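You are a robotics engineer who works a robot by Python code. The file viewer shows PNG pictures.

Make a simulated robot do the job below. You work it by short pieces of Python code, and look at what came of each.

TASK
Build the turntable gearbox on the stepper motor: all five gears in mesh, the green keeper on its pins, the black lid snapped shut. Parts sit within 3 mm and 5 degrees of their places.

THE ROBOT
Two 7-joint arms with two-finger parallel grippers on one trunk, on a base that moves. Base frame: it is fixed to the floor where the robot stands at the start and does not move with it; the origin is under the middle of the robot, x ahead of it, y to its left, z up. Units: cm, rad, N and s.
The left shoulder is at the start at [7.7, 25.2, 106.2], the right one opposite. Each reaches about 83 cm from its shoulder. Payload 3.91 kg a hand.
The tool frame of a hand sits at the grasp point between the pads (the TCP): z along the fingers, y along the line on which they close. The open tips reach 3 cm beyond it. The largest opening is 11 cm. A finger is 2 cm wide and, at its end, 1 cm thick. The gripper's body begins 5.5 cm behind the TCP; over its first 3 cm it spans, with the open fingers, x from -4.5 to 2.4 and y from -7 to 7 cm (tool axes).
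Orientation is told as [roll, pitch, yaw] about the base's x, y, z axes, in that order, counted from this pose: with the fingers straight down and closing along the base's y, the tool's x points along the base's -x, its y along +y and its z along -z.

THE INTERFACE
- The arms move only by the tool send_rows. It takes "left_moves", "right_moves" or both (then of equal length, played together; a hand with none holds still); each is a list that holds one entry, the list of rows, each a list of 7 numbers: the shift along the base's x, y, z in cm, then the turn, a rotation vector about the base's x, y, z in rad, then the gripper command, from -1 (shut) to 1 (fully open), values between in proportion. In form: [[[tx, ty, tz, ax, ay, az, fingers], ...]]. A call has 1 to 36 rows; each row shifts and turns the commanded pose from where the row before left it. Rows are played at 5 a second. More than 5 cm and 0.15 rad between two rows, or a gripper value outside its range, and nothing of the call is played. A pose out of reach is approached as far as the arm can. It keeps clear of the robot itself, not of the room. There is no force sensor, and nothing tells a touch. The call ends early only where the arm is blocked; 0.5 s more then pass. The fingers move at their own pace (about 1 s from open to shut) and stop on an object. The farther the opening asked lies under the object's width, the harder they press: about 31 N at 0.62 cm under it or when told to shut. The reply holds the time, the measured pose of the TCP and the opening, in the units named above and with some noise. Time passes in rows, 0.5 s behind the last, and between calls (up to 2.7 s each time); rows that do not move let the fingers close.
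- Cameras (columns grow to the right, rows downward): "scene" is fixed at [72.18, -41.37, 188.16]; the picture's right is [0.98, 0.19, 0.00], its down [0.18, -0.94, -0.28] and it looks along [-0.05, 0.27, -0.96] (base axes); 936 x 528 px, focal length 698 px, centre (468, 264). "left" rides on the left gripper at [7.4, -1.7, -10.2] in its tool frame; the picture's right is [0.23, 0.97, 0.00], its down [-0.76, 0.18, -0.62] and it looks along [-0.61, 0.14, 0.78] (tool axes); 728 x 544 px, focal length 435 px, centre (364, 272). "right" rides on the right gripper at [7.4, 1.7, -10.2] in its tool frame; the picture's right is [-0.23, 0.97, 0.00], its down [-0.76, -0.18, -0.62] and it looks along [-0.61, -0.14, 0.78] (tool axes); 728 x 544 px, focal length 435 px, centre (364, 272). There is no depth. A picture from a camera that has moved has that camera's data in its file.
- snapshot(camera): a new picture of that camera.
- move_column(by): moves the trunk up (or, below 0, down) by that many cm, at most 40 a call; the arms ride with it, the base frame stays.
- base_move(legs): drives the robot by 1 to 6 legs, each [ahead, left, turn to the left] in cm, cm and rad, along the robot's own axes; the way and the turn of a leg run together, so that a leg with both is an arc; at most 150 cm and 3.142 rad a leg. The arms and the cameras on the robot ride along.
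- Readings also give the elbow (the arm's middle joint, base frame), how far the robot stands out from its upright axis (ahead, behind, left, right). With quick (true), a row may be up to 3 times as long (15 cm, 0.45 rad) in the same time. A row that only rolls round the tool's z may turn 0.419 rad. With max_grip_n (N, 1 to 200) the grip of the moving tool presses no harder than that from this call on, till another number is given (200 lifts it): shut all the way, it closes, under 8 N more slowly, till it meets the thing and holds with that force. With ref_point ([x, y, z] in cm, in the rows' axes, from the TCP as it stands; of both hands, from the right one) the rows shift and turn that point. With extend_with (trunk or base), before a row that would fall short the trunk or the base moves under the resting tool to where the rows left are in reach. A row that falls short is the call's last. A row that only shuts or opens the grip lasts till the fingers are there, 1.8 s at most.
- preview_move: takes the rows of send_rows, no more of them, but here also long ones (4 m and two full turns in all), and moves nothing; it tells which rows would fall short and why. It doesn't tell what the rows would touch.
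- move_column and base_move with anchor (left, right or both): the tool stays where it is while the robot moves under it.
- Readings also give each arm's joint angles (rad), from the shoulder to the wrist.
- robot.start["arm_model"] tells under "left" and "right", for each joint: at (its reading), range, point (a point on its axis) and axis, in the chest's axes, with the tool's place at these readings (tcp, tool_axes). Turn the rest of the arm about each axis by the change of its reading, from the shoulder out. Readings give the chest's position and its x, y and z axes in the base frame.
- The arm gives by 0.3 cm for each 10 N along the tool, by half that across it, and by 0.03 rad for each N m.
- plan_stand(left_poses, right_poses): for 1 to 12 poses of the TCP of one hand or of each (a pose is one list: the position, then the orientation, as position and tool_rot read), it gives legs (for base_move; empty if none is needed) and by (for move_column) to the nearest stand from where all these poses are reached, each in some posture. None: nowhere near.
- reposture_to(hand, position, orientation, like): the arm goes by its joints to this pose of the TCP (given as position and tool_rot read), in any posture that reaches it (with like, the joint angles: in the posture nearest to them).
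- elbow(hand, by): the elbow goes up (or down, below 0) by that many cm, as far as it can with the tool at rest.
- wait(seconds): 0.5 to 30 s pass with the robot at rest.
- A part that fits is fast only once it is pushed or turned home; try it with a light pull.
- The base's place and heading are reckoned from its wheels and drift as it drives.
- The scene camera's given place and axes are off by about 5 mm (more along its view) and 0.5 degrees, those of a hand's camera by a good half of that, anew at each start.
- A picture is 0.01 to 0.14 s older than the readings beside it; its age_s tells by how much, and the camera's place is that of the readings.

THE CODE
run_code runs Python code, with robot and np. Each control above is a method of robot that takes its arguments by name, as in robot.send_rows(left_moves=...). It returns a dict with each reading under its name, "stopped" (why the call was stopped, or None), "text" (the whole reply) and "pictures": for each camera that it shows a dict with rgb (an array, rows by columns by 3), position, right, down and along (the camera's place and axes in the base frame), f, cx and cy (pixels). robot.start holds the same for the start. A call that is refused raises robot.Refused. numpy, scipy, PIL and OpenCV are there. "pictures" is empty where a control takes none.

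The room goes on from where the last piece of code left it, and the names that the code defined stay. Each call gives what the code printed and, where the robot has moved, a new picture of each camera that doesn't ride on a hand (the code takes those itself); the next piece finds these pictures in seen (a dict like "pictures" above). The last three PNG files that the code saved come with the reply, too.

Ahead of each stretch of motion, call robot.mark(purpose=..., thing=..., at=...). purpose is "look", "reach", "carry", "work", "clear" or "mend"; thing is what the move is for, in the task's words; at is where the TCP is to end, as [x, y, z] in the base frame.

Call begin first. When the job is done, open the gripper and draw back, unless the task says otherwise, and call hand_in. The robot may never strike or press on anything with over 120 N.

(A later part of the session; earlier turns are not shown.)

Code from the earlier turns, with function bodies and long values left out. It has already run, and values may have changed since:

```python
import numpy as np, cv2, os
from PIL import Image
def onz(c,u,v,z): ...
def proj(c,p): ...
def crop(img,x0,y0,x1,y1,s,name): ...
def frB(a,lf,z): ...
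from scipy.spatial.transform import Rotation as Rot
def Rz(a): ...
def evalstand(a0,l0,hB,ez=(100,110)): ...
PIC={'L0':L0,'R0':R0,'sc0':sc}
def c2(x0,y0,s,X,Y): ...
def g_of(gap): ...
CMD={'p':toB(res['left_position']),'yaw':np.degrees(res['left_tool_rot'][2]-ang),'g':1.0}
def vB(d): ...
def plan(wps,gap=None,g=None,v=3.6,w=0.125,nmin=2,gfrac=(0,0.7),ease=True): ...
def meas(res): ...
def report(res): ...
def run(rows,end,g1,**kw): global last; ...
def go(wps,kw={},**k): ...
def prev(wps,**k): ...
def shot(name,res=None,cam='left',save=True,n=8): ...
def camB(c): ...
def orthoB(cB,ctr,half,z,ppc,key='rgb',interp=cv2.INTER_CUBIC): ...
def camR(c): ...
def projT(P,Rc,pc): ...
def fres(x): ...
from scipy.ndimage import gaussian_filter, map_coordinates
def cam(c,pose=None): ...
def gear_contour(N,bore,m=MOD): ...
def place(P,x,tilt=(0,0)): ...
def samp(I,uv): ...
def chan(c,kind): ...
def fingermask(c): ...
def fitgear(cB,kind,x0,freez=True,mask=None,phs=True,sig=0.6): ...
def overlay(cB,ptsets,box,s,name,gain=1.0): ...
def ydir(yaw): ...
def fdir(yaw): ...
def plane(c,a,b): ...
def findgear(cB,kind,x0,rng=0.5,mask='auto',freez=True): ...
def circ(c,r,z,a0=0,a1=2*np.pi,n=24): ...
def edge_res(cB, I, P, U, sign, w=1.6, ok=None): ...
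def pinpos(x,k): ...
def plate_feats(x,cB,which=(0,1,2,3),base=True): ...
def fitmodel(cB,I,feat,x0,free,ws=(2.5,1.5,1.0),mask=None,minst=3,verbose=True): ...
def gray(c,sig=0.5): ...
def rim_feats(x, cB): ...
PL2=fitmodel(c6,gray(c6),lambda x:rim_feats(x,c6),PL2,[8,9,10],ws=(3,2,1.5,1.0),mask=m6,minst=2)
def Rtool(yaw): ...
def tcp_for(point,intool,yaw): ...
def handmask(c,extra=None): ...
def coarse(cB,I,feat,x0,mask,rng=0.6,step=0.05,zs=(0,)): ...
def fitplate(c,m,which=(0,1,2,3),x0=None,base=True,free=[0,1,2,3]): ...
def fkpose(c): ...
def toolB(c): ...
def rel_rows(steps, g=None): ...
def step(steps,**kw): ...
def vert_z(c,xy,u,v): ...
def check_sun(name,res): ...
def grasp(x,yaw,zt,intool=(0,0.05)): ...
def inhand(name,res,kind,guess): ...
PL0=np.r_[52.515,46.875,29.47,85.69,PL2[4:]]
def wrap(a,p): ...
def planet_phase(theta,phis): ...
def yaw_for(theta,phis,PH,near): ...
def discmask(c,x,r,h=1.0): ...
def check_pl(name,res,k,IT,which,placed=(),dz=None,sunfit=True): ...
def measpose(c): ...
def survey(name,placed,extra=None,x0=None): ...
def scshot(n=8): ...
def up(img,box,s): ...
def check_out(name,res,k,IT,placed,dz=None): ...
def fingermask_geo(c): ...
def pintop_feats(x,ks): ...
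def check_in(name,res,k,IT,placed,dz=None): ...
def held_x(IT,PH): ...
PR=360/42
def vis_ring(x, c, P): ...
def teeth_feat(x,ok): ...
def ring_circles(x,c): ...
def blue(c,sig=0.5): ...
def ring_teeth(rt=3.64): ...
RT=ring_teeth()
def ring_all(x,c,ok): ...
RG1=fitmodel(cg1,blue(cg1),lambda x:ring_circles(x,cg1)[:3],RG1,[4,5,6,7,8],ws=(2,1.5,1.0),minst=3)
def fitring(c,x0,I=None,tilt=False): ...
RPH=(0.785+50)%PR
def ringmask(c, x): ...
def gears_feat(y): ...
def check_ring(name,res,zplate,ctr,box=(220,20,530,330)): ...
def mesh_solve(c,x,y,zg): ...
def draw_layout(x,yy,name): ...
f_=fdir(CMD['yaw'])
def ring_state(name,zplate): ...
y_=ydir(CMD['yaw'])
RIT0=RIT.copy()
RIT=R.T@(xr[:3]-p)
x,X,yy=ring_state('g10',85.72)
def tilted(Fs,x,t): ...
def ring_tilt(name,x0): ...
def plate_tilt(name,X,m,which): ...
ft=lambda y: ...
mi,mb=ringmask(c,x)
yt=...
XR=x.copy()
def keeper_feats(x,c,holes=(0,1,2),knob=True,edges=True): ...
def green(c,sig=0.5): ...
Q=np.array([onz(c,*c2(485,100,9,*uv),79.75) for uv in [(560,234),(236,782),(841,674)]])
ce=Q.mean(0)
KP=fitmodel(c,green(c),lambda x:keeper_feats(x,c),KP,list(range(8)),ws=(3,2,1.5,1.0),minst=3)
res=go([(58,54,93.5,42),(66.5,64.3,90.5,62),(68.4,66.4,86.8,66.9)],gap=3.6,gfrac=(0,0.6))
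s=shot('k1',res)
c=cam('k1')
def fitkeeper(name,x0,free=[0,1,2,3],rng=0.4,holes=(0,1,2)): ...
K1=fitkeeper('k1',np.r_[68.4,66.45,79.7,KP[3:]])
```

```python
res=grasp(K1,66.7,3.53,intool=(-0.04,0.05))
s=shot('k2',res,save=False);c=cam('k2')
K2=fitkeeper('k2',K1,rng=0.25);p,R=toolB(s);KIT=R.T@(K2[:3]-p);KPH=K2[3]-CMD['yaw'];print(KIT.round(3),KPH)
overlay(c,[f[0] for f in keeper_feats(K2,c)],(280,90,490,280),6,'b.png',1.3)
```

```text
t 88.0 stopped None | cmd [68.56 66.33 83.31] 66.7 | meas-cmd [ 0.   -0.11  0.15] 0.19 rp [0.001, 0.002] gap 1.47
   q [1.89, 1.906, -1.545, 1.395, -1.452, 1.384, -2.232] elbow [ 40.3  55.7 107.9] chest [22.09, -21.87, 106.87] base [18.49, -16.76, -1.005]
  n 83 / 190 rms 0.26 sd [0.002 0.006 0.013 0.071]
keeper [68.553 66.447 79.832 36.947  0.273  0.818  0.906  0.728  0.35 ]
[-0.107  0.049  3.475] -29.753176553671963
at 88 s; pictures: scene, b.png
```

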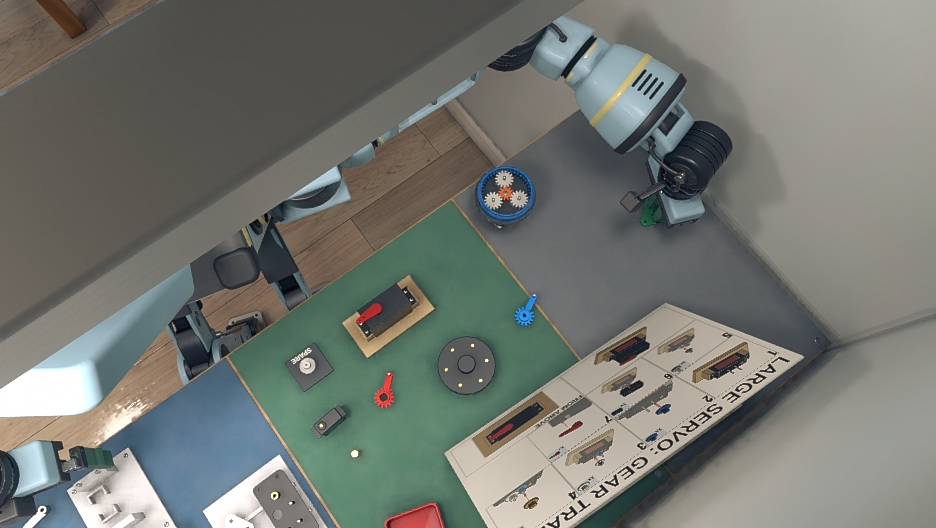

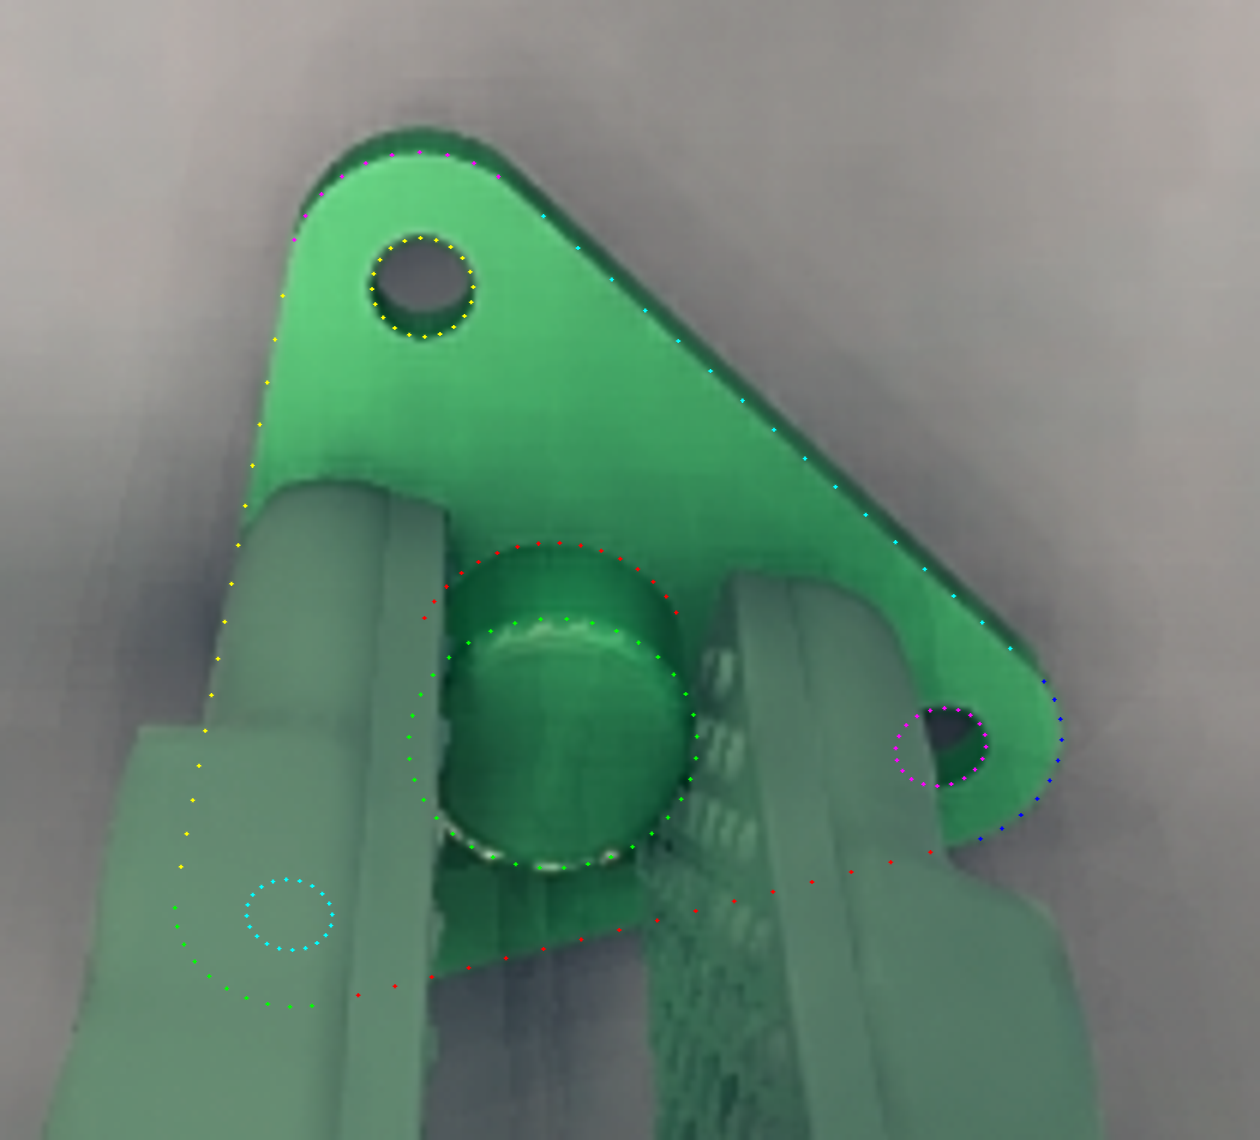

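```python
yw=26.95-KPH;t=tcp_for([52.8,46.9,90.9],KIT,yw);t[:2]+=2.0*fdir(yw);print(yw,t)
robot.mark(purpose='carry',thing='green keeper',at=[float(v) for v in frB(52.8,46.8,90.5)])
res=go([(68,65.8,86.2,66),(62,58.5,93,61),(t[0],t[1],t[2],yw)],v=3.2)
s=shot('k3',res);c=cam('k3')
```

```text
56.703176553671966 [53.88028639 48.45495931 94.37508986]
t 90.5 stopped None | cmd [53.88 48.45 94.38] 56.7 | meas-cmd [0.   0.01 0.09] 0.28 rp [0.0, -0.001] gap 1.47
   q [2.005, 2.424, -1.258, 2.332, -1.346, 1.665, -1.948] elbow [ 23.6  51.7 109.9] chest [21.9, -21.75, 107.16] base [18.49, -16.76, -1.005]
at 90 s; pictures: scene, k3.png
```

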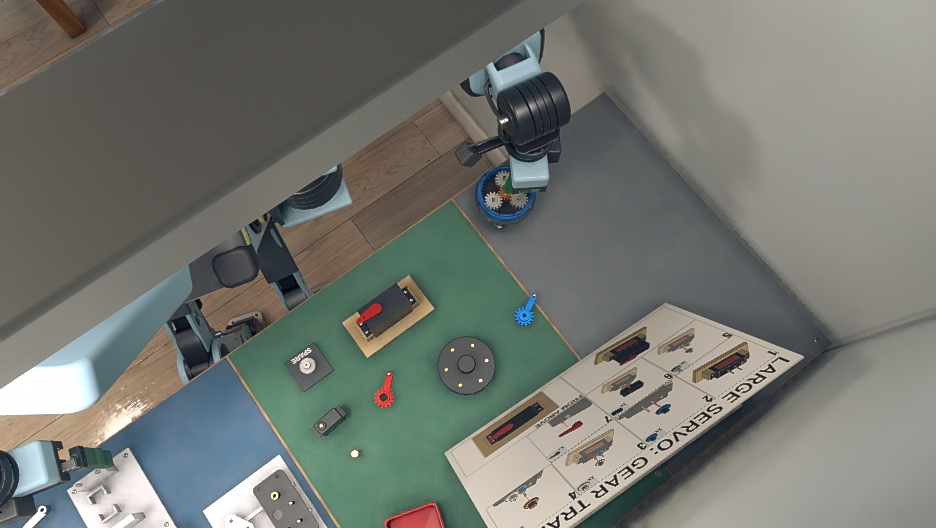

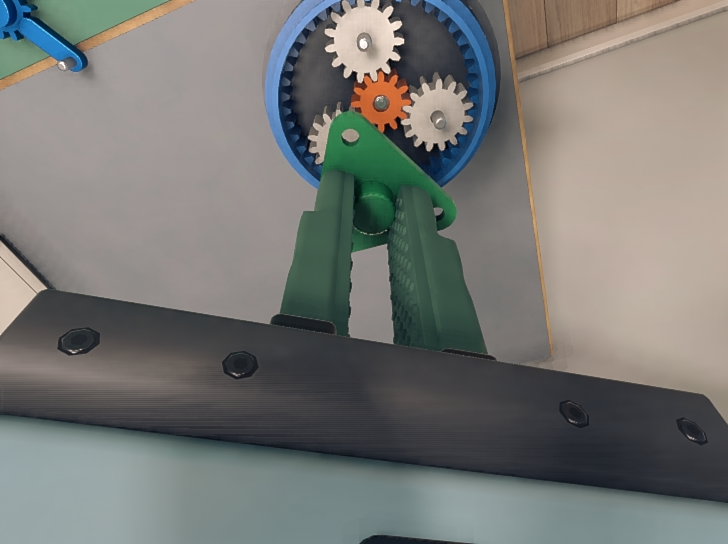

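```python
def keepermask(c,K):
    m=np.zeros((544,728),np.uint8);P=np.vstack([circ(K[:2]+2.43*fdir(K[3]+120*k),0.75,K[2]+dz)[0] for k in range(3) for dz in(0,-0.33)])
    cv2.fillConvexPoly(m,cv2.convexHull(proj(c,P).astype(np.int32)),1)
    return cv2.dilate(m|fingermask_geo(c).astype(np.uint8),np.ones((5,5),np.uint8))>0
def rigid(y0,q):
    # q: a,l,z,rot of the whole train relative to template y0 (about its centroid)
    G=y0[1:13].reshape(4,3).copy();ce=G[:3,:2].mean(0);Rm=Rz(np.radians(q[3]))[:2,:2]
    G[:,:2]=(G[:,:2]-ce)@Rm.T+q[:2];G[:,2]+=q[3];return np.r_[q[2],G.ravel()]
# template from the clear picture g11
c=cam('g11');A=PIC['g11']['avg'];Ig=gaussian_filter(A[...,0],0.5)
ft=lambda q:gears_feat(rigid(yy,q));q=np.r_[yy[1:10].reshape(3,3)[:,:2].mean(0),yy[0],0];q[:3]+=coarse(c,gaussian_filter(Ig,0.6),ft,q,None,rng=0.3,zs=(-0.15,0,0.15))
q=fitmodel(c,Ig,ft,q,[0,1,2,3],minst=6);YT=fitmodel(c,Ig,gears_feat,rigid(yy,q),list(range(13)),ws=(1.2,1.0),minst=6,verbose=False);print(YT.round(3))
CE=YT[1:10].reshape(3,3)[:,:2].mean(0);print('centroid',CE)
Image.fromarray(np.hstack([up(PIC['g11']['rgb'],(u-14,v-16,u+14,v+12),16) for u,v in[(325,130),(432,155),(359,223)]])).save('a.png')
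c=cam('k3');K3=fitkeeper('k3',np.r_[CMD['p']+Rtool(CMD['yaw'])@KIT,CMD['yaw']+KPH,KP[4:]],rng=0);p,R=toolB(PIC['k3']);print((R.T@(K3[:3]-p)).round(3),K3[3]-CMD['yaw'])
def fittrain(name,q0,m):
    c=cam(name);Ig=gaussian_filter(PIC[name]['avg'][...,0],0.5);ft=lambda q:gears_feat(rigid(YT,q));q=np.array(q0,float)
    q[:3]+=coarse(c,gaussian_filter(Ig,0.6),ft,q,m,rng=0.35,zs=(-0.2,0,0.2))
    q=fitmodel(c,Ig,ft,q,[0,1,2,3],mask=m,minst=6);print('train',q.round(3));return q
q=fittrain('k3',[52.85,46.85,86.62,0],keepermask(c,K3))
overlay(c,[f[0] for f in gears_feat(rigid(YT,q))+keeper_feats(K3,c)],(290,0,490,250),6,'b.png',1.1)
```

```text
n 943 / 969 rms 0.33 sd [0.002 0.002 0.005 0.016]
[86.526 55.116 47.953 15.156 50.939 48.18  13.009 52.843 44.45  15.649
 52.973 46.856 12.198]
centroid [52.96612567 46.86112998]
  n 56 / 190 rms 0.45 sd [0.005 0.009 0.021 0.118]
keeper [53.905 48.633 90.756 27.637  0.273  0.818  0.906  0.728  0.35 ]
[-0.162  0.077  3.619] -29.066364805647396
  n 718 / 969 rms 0.34 sd [0.001 0.002 0.006 0.018]
train [52.832 46.853 86.326 -0.496]
at 90 s; pictures: a.png, b.png
```

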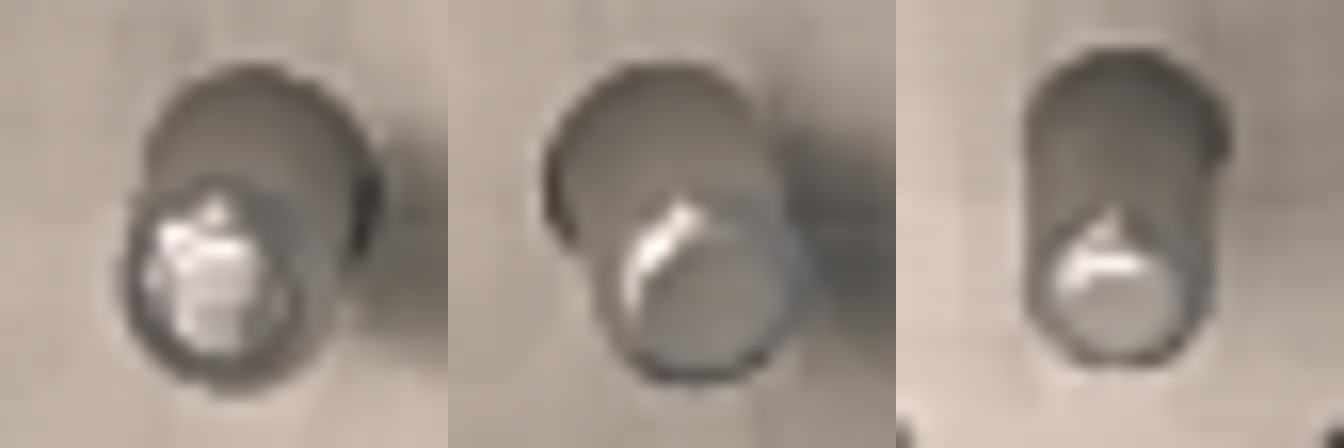

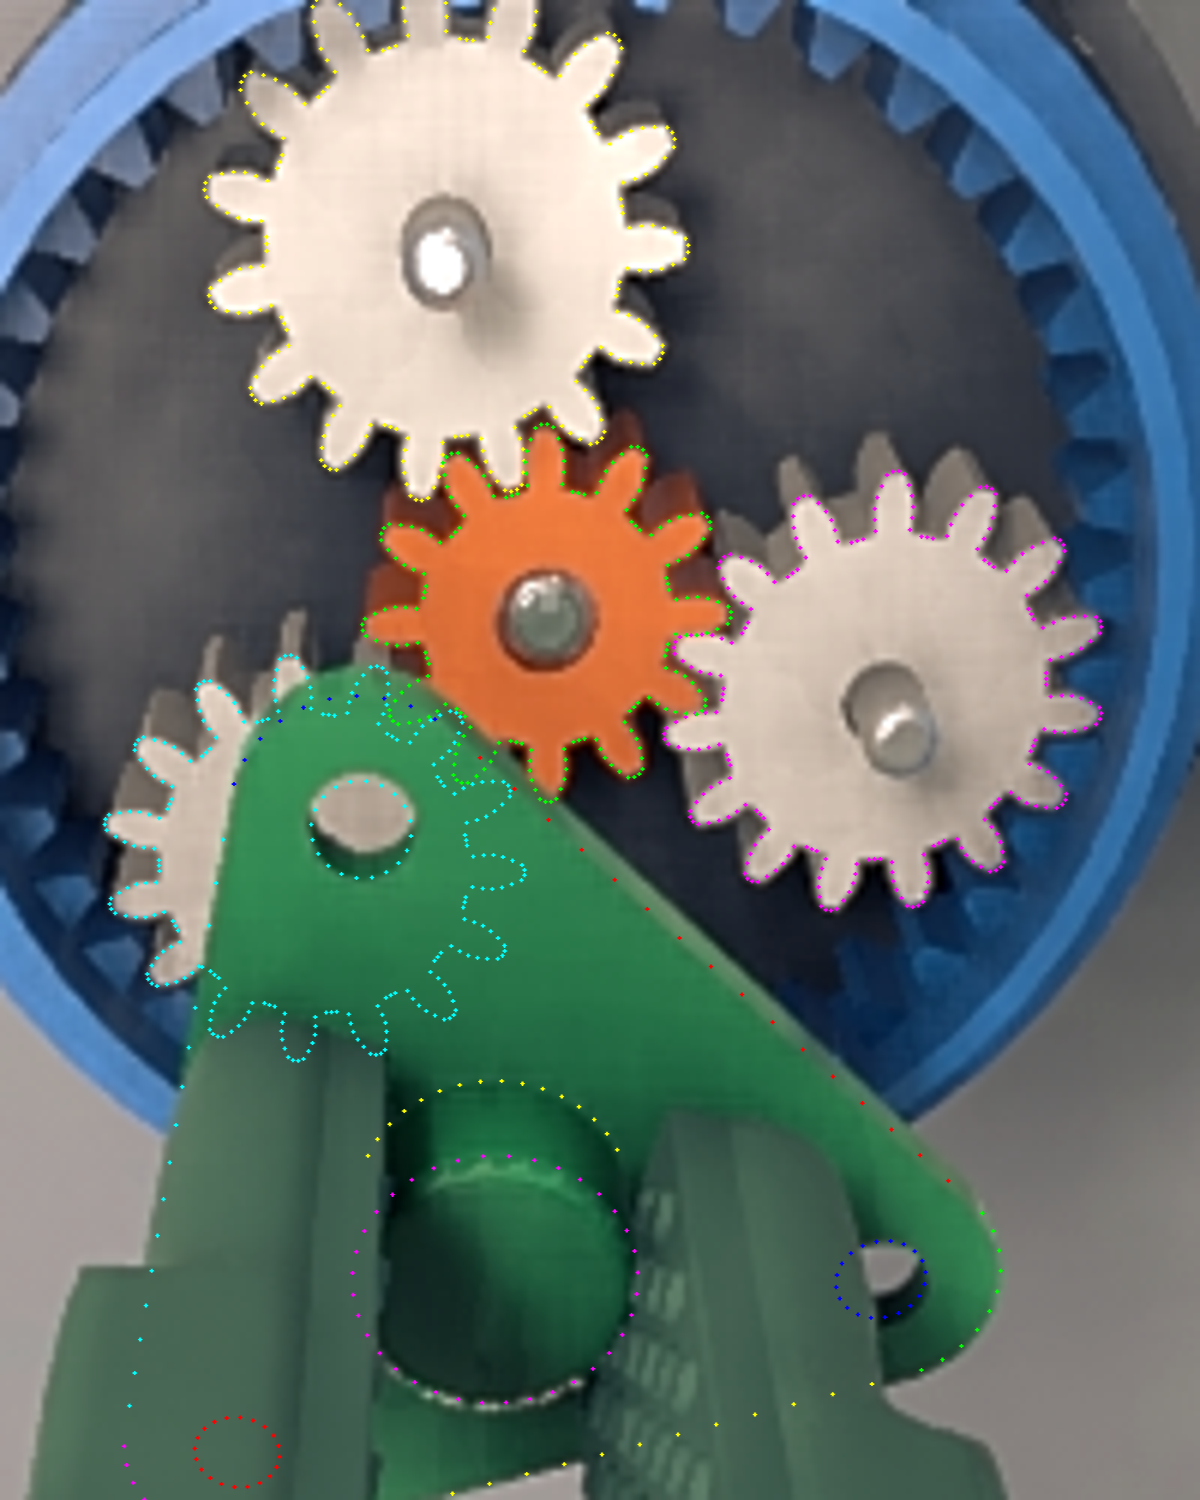

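```python
yw=26.8+q[3]-KPH;t=tcp_for([52.80,46.83,88.2],KIT,yw);print(yw,t)
res=go([(t[0]+0.15,t[1]+0.22,t[2]+1.0,yw),(t[0],t[1],t[2],yw)],v=1.6)
s=shot('k4',res,save=False);c=cam('k4')
def heldK(): return np.r_[CMD['p']+Rtool(CMD['yaw'])@KIT,CMD['yaw']+KPH,KP[4:]]
# ring relative to the train, from g11
c11=cam('g11');xr0=XR.copy();xr0[:2]=CE+[0.03,-0.03];xr0[2]=YT[0]+0.18
R11,_,_=fitring(c11,xr0);RREL=R11[:3]-np.r_[CE,YT[0]];print('ring rel',RREL.round(3))
def check_keeper(name,q0):
    c=cam(name);K=heldK();m=keepermask(c,K);q=fittrain(name,q0,m|(PIC[name]['avg'][...,2]-PIC[name]['avg'][...,0]>45))
    x0=R11.copy();x0[:3]=q[:3]+RREL;ft=lambda x:ring_circles(x,c)[:2]
    x0[:3]+=coarse(c,blue(c,0.8),ft,x0,m,rng=0.2,zs=(-0.15,0,0.15));xr=fitmodel(c,blue(c),ft,x0,[0,1,2],mask=m)
    print('train by ring',(xr[:3]-RREL).round(3));print('to go by gears',(q[:2]-K[:2]).round(3),'by ring',(xr[:2]-RREL[:2]-K[:2]).round(3),'turn',round(26.8+q[3]-K[3],2),'keeper top above gear tops',round(K[2]-q[2],3))
    pins=[circ(q[:2]+2.43*fdir(26.8+q[3]+120*k),0.25,q[2]+0.8)[0] for k in range(3)]
    overlay(c,[np.vstack([f[0] for f in gears_feat(rigid(YT,q))]),np.vstack([f[0] for f in keeper_feats(K,c)]),np.vstack(pins),np.vstack([f[0] for f in ft(xr)])],(250,60,500,300),6,'b.png',1.1)
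    return q,xr,K
q,xr,K=check_keeper('k4',[52.8,46.83,86.55,-0.2])
```

```text
56.0576195099019 [52.78101952 46.71349017 91.67508986]
t 91.7 stopped None | cmd [52.78 46.71 91.68] 56.1 | meas-cmd [-0.04  0.21  0.14] -0.17 rp [0.0, -0.001] gap 1.47
   q [2.028, 2.459, -1.356, 2.421, -1.407, 1.606, -1.927] elbow [ 22.2  51.3 109.4] chest [21.9, -21.76, 107.16] base [18.49, -16.76, -1.005]
  n 129 / 130 rms 0.21 sd [0.002 0.002 0.005]
  n 333 / 382 rms 0.35 sd [0.003 0.003 0.009 0.015]
by lip [53.005 46.838 86.731  1.075] by teeth [53.016 46.844 86.705  1.069]
ring rel [ 0.039 -0.023  0.205]
  n 254 / 969 rms 0.30 sd [0.002 0.003 0.007 0.026]
train [52.807 46.847 86.485 -0.144]
  n 106 / 130 rms 0.18 sd [0.001 0.002 0.006]
train by ring [52.824 46.839 86.479]
to go by gears [0.007 0.017] by ring [0.024 0.009] turn 0.35 keeper top above gear tops 1.715
at 92 s; pictures: scene, b.png
```

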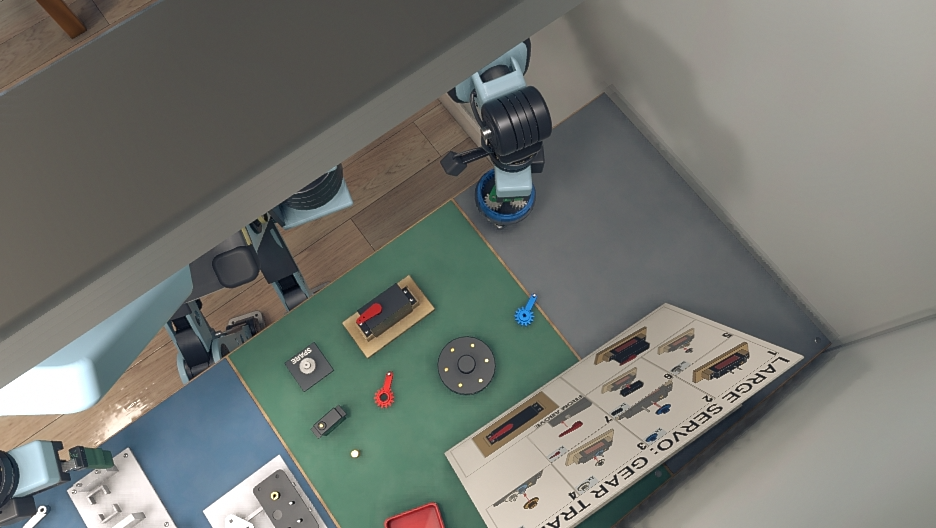

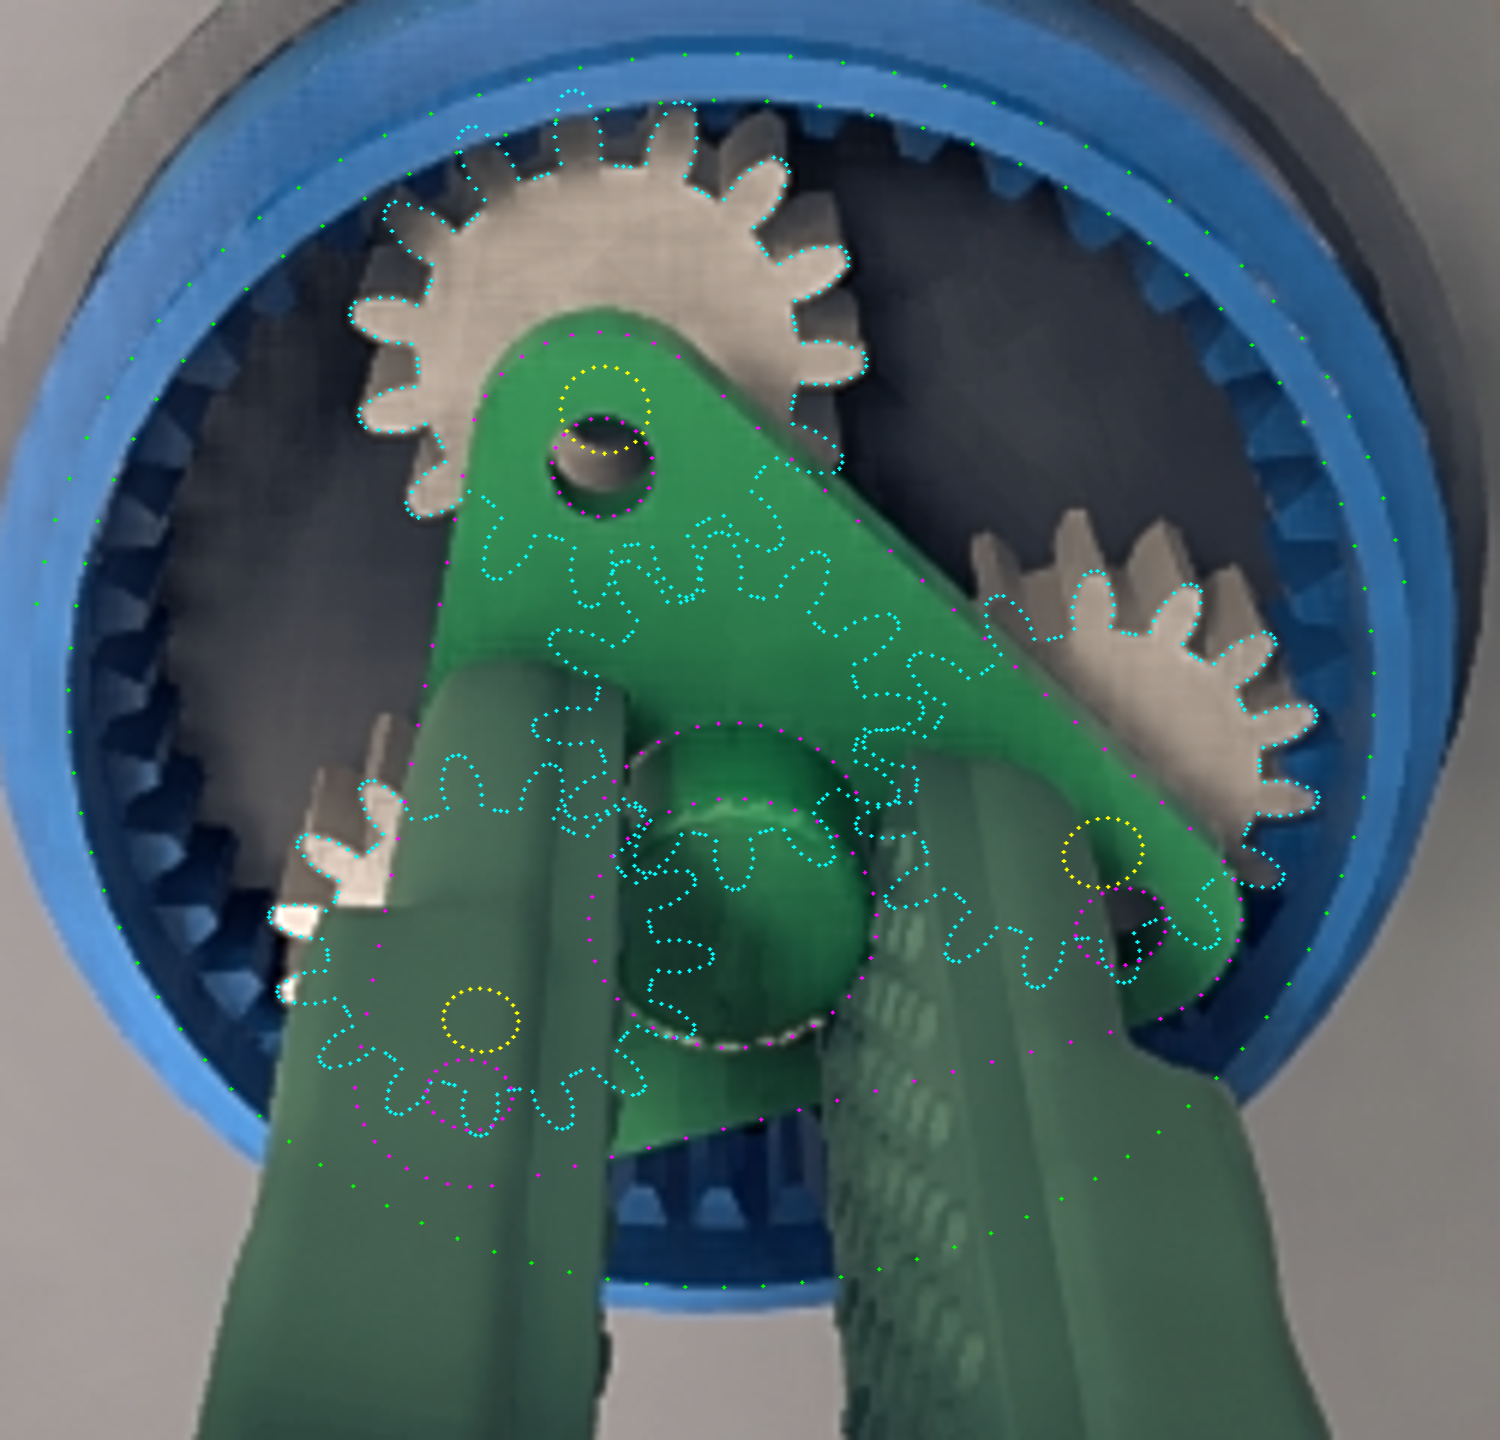

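```python
res=step([(0.012,0.012,-0.3,0.3),(0,0,-0.3,0),(0,0,-0.18,0),(0,0,-0.14,0)])
s=shot('k5',res,save=False)
q,xr,K=check_keeper('k5',q)
```

```text
t 92.9 stopped None | cmd [52.79 46.73 90.76] 56.4 | meas-cmd [-0.04  0.09 -0.03] 0.05 rp [0.0, -0.002] gap 1.47
   q [2.028, 2.461, -1.395, 2.426, -1.435, 1.578, -1.92] elbow [ 22.4  51.2 109.2] chest [21.9, -21.76, 107.16] base [18.49, -16.76, -1.005]
  n 255 / 969 rms 0.31 sd [0.001 0.003 0.007 0.023]
train [52.821 46.867 86.537 -0.32 ]
  n 103 / 130 rms 0.16 sd [0.001 0.002 0.005]
train by ring [52.838 46.853 86.537]
to go by gears [0.01  0.025] by ring [0.027 0.011] turn -0.12 keeper top above gear tops 0.743
at 93 s; pictures: scene, b.png
```

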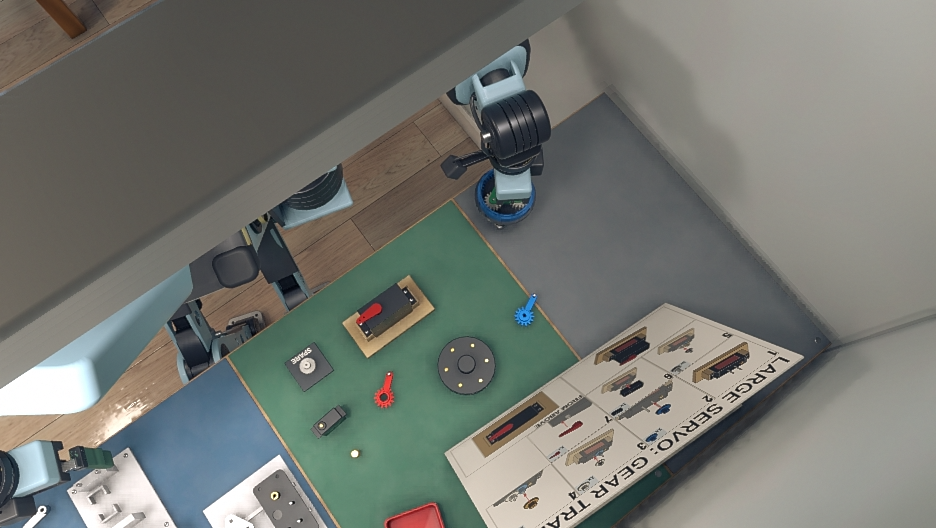

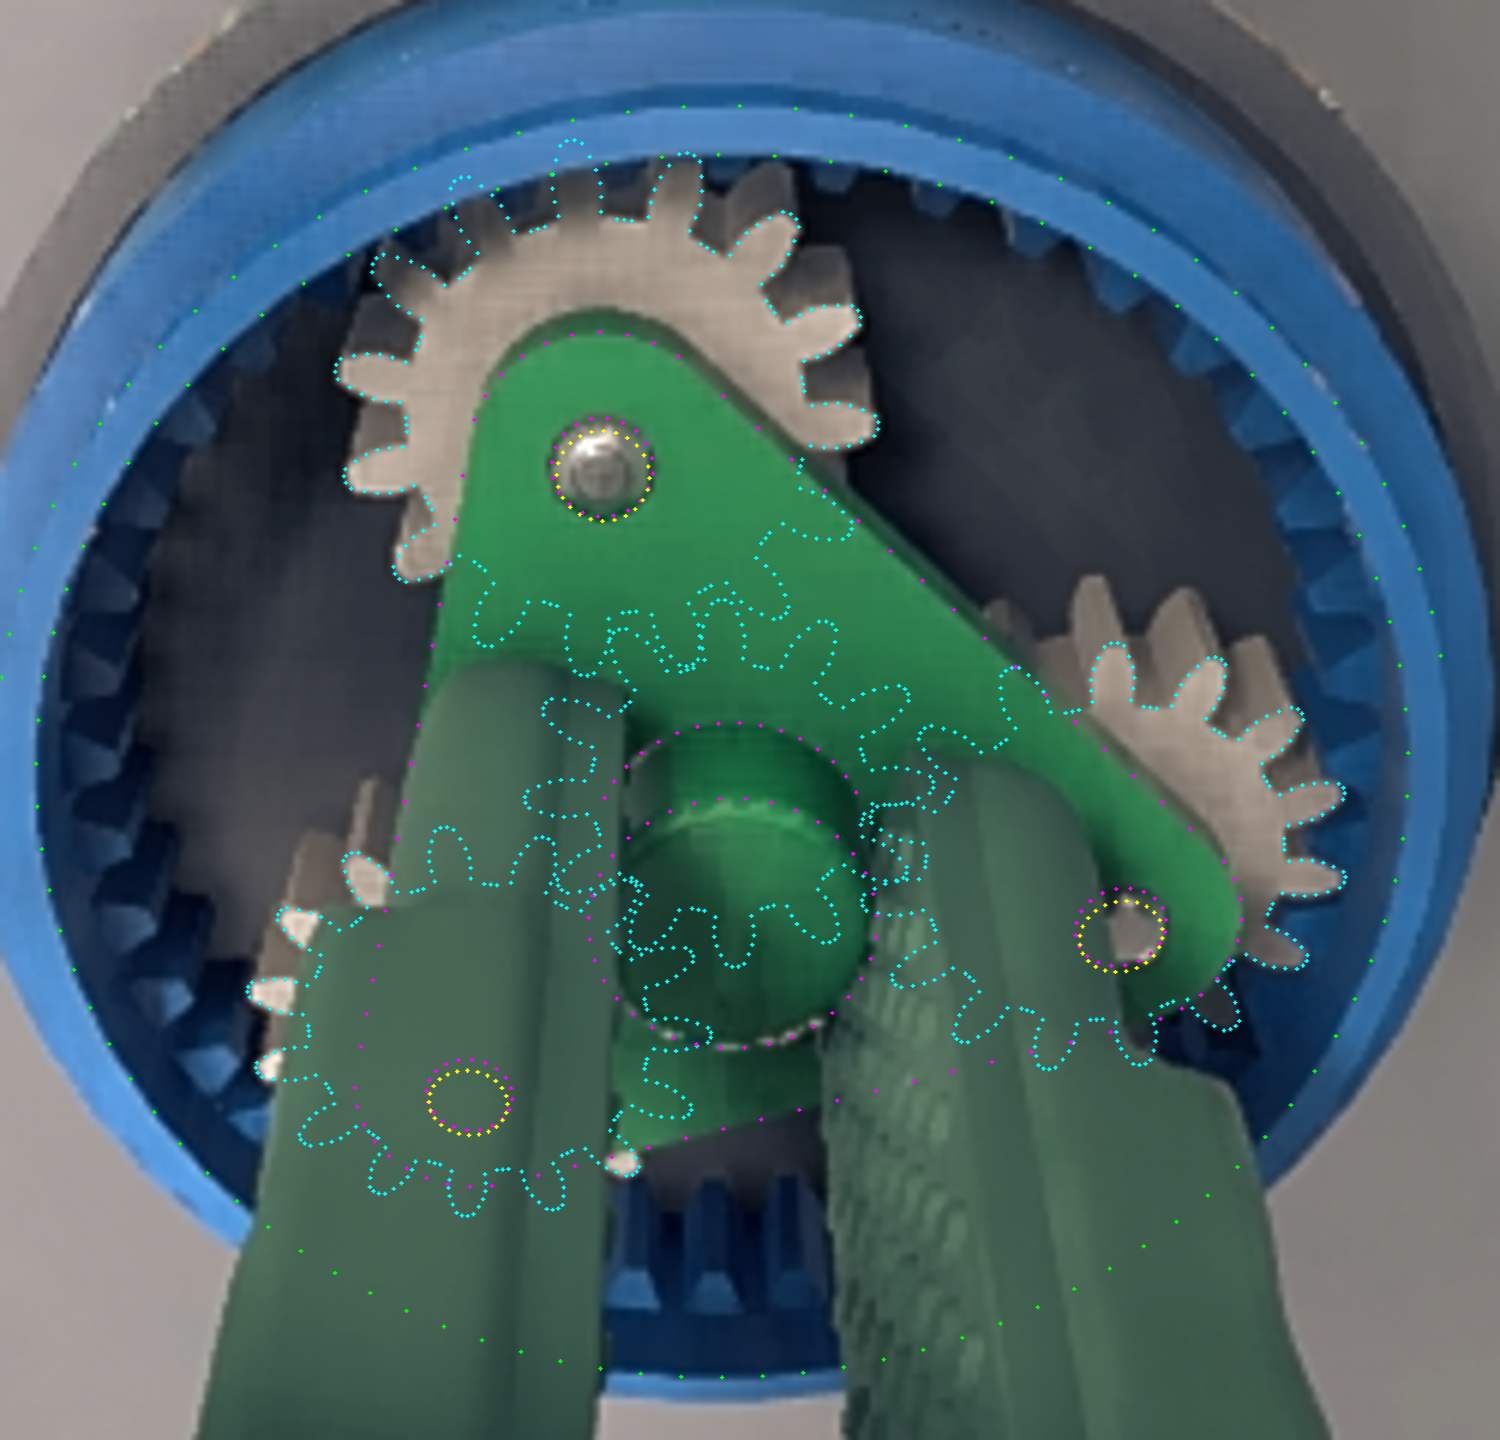

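```python
robot.mark(purpose='work',thing='green keeper',at=[float(v) for v in frB(CMD['p'][0],CMD['p'][1],90.3)])
res=step([(0.01,0.01,-0.25,0),(0,0,-0.2,0),(0,0,-0.2,0),(0,0,-0.15,0)])
s=shot('k6',res,save=False)
q,xr,K=check_keeper('k6',q-[0,0,0.25,0])
```

```text
t 93.9 stopped None | cmd [52.8  46.74 89.96] 56.4 | meas-cmd [-0.06  0.14  0.75] 0.16 rp [0.001, -0.004] gap 1.47
   q [2.037, 2.461, -1.398, 2.424, -1.438, 1.583, -1.92] elbow [ 22.2  51.1 108.7] chest [21.82, -21.78, 106.96] base [18.49, -16.76, -1.005]
  n 253 / 969 rms 0.33 sd [0.001 0.003 0.006 0.023]
train [52.836 46.883 85.938 -0.319]
  n 102 / 130 rms 0.17 sd [0.001 0.002 0.005]
train by ring [52.855 46.873 85.927]
to go by gears [0.014 0.031] by ring [0.034 0.021] turn -0.12 keeper top above gear tops 0.542
at 94 s; pictures: scene, b.png
```

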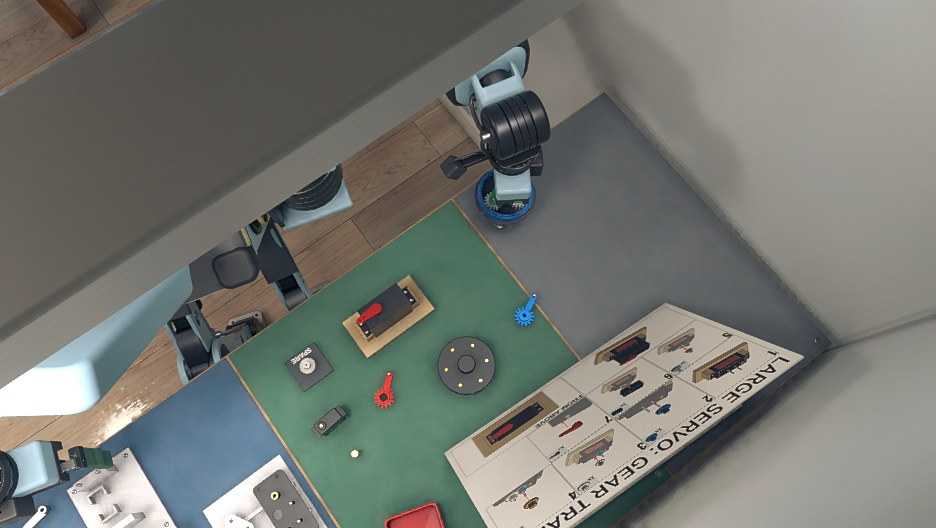

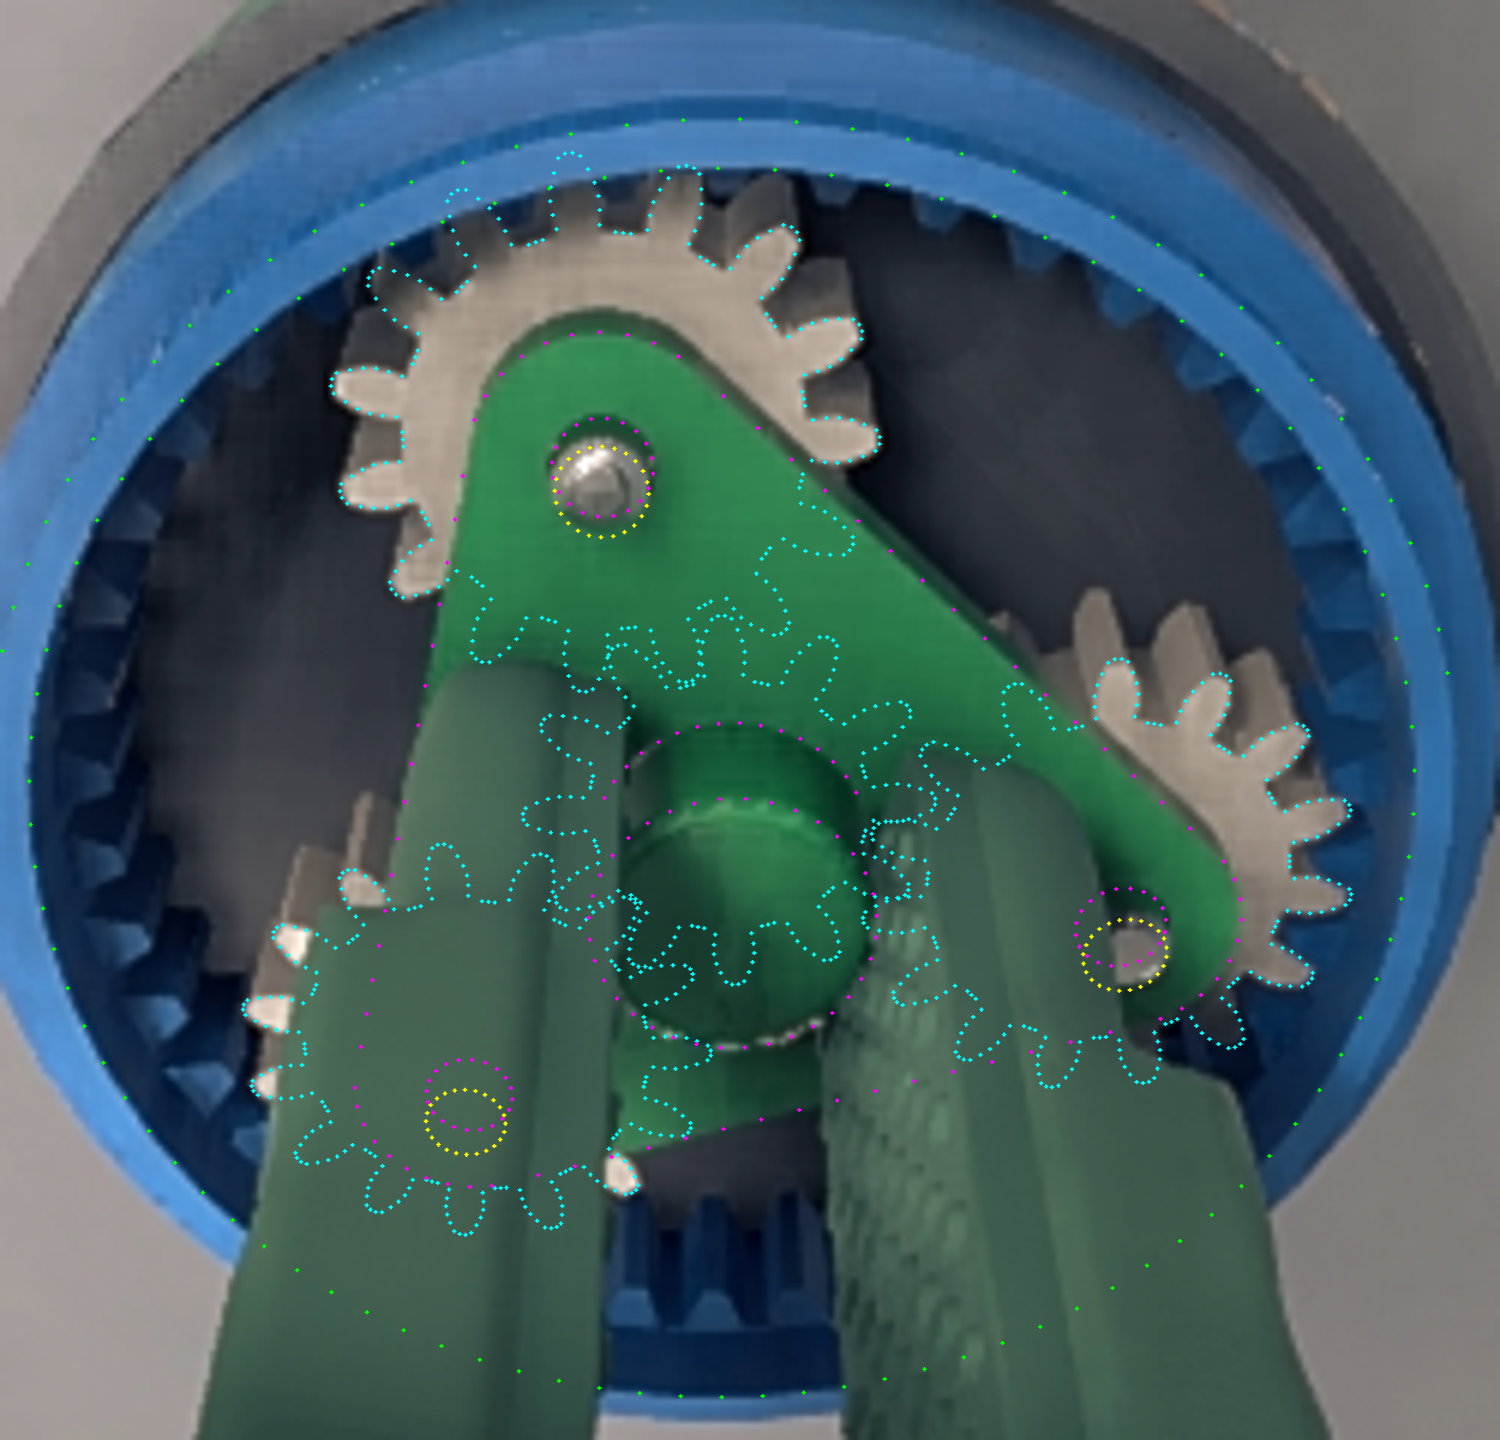

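```python
res=step([(0,0,-0.25,0),(0,0,-0.2,0)])
s=shot('k7',res,save=False)
q,xr,K=check_keeper('k7',q-[0,0,0.45,0])
res=step([(0,0,0.55,0),(0,0,0.5,0),(0,0,0.33,0)])
s=shot('k8',res,save=False)
q,xr,K=check_keeper('k8',np.r_[q[:2],86.75,q[3]])
Image.fromarray(np.hstack([up(PIC[k]['rgb'],(320,100,380,170),7) for k in('k5','k6','k7','k8')])).save('a.png');os.remove('b.png')
```

```text
t 94.5 stopped None | cmd [52.8  46.74 89.51] 56.4 | meas-cmd [-0.05  0.13  1.2 ] 0.16 rp [0.001, -0.006] gap 1.47
   q [2.035, 2.461, -1.4, 2.424, -1.442, 1.58, -1.922] elbow [ 22.3  51.  109.1] chest [21.8, -21.86, 106.98] base [18.49, -16.76, -1.005]
  n 251 / 969 rms 0.33 sd [0.001 0.003 0.006 0.023]
train [52.835 46.885 85.486 -0.342]
  n 103 / 130 rms 0.18 sd [0.001 0.002 0.005]
train by ring [52.856 46.877 85.475]
to go by gears [0.014 0.033] by ring [0.034 0.024] turn -0.15 keeper top above gear tops 0.544
t 95.5 stopped None | cmd [52.8  46.74 90.89] 56.4 | meas-cmd [-0.04  0.02  0.07] -0.01 rp [-0.001, -0.003] gap 1.47
   q [2.028, 2.463, -1.381, 2.424, -1.424, 1.585, -1.922] elbow [ 22.1  51.  109.2] chest [21.87, -21.82, 107.03] base [18.49, -16.76, -1.005]
  n 249 / 969 rms 0.30 sd [0.002 0.003 0.007 0.024]
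train [52.847 46.887 86.56  -0.353]
  n 103 / 130 rms 0.19 sd [0.001 0.002 0.005]
train by ring [52.865 46.875 86.557]
to go by gears [0.026 0.035] by ring [0.043 0.023] turn -0.16 keeper top above gear tops 0.85
at 96 s; pictures: scene, a.png
```

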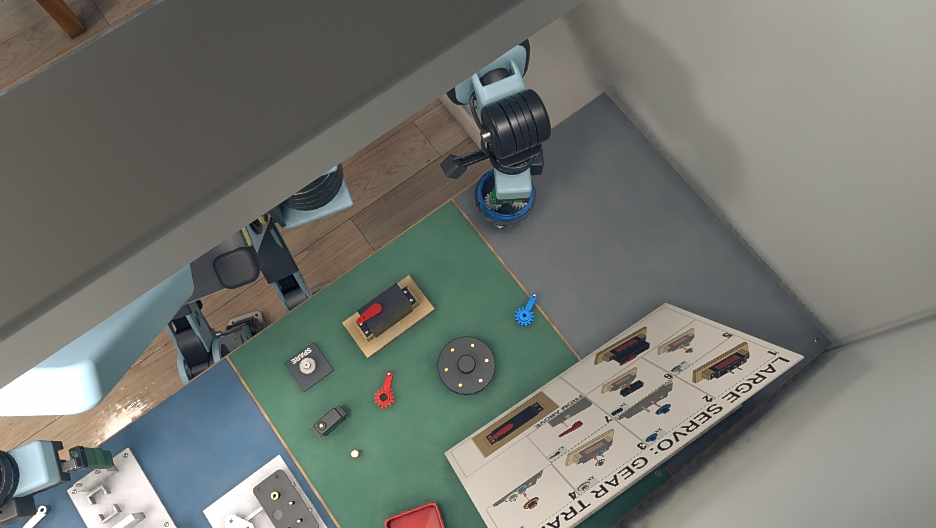

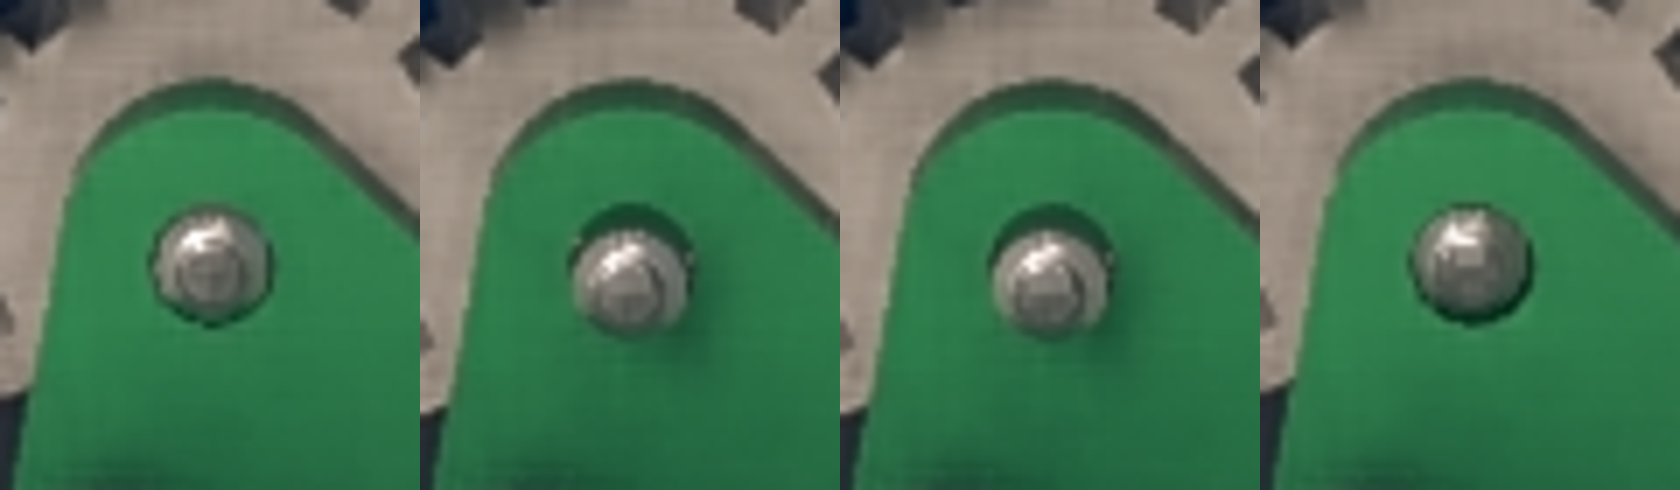

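```python
robot.mark(purpose='carry',thing='green keeper',at=[float(v) for v in frB(CMD['p'][0],CMD['p'][1],90.5)])
res=step([(0.01,0.01,-0.36,0)])
robot.mark(purpose='clear',thing='green keeper',at=[float(v) for v in frB(CMD['p'][0],CMD['p'][1],93.5)])
res=step([(0,0,0,0,g_of(2.0)),(0,0,0.9,0),(0,0,2.2,0,g_of(3.4))])
s=shot('k9',res,save=False);c=cam('k9')
K9=fitkeeper('k9',np.r_[q[:2],87.1,26.5,KP[4:]],rng=0.25,holes=())
q9=fittrain('k9',np.r_[q[:2],86.55,q[3]],keepermask(c,K9)|(s['avg'][...,2]-s['avg'][...,0]>45));print('keeper top above gears',K9[2]-q9[2],K9[:2]-q9[:2])
crop(np.clip(s['avg']*1.2,0,255).astype(np.uint8),250,20,500,260,6,'a.png')
```

```text
t 96.1 stopped None | cmd [52.81 46.75 90.53] 56.4 | meas-cmd [0.08 0.05 0.28] -0.01 rp [-0.001, -0.003] gap 1.47
   q [2.026, 2.463, -1.389, 2.424, -1.431, 1.578, -1.922] elbow [ 22.1  51.  109.2] chest [21.88, -21.82, 107.03] base [18.49, -16.76, -1.005]
t 97.6 stopped None | cmd [52.81 46.75 93.63] 56.4 | meas-cmd [0.06 0.12 0.02] -0.01 rp [0.001, -0.003] gap 3.4
   q [2.021, 2.456, -1.271, 2.407, -1.344, 1.655, -1.916] elbow [ 22.6  51.2 109.6] chest [21.88, -21.9, 106.95] base [18.49, -16.76, -1.005]
  n 104 / 130 rms 0.27 sd [0.002 0.006 0.014 0.105]
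keeper [52.672 46.994 86.949 25.861  0.273  0.818  0.906  0.728  0.35 ]
  n 290 / 969 rms 0.31 sd [0.002 0.003 0.008 0.022]
train [52.659 47.008 86.531 -0.808]
keeper top above gears 0.4183800928291106 [ 0.01313612 -0.01407701]
at 98 s; pictures: scene, a.png
```

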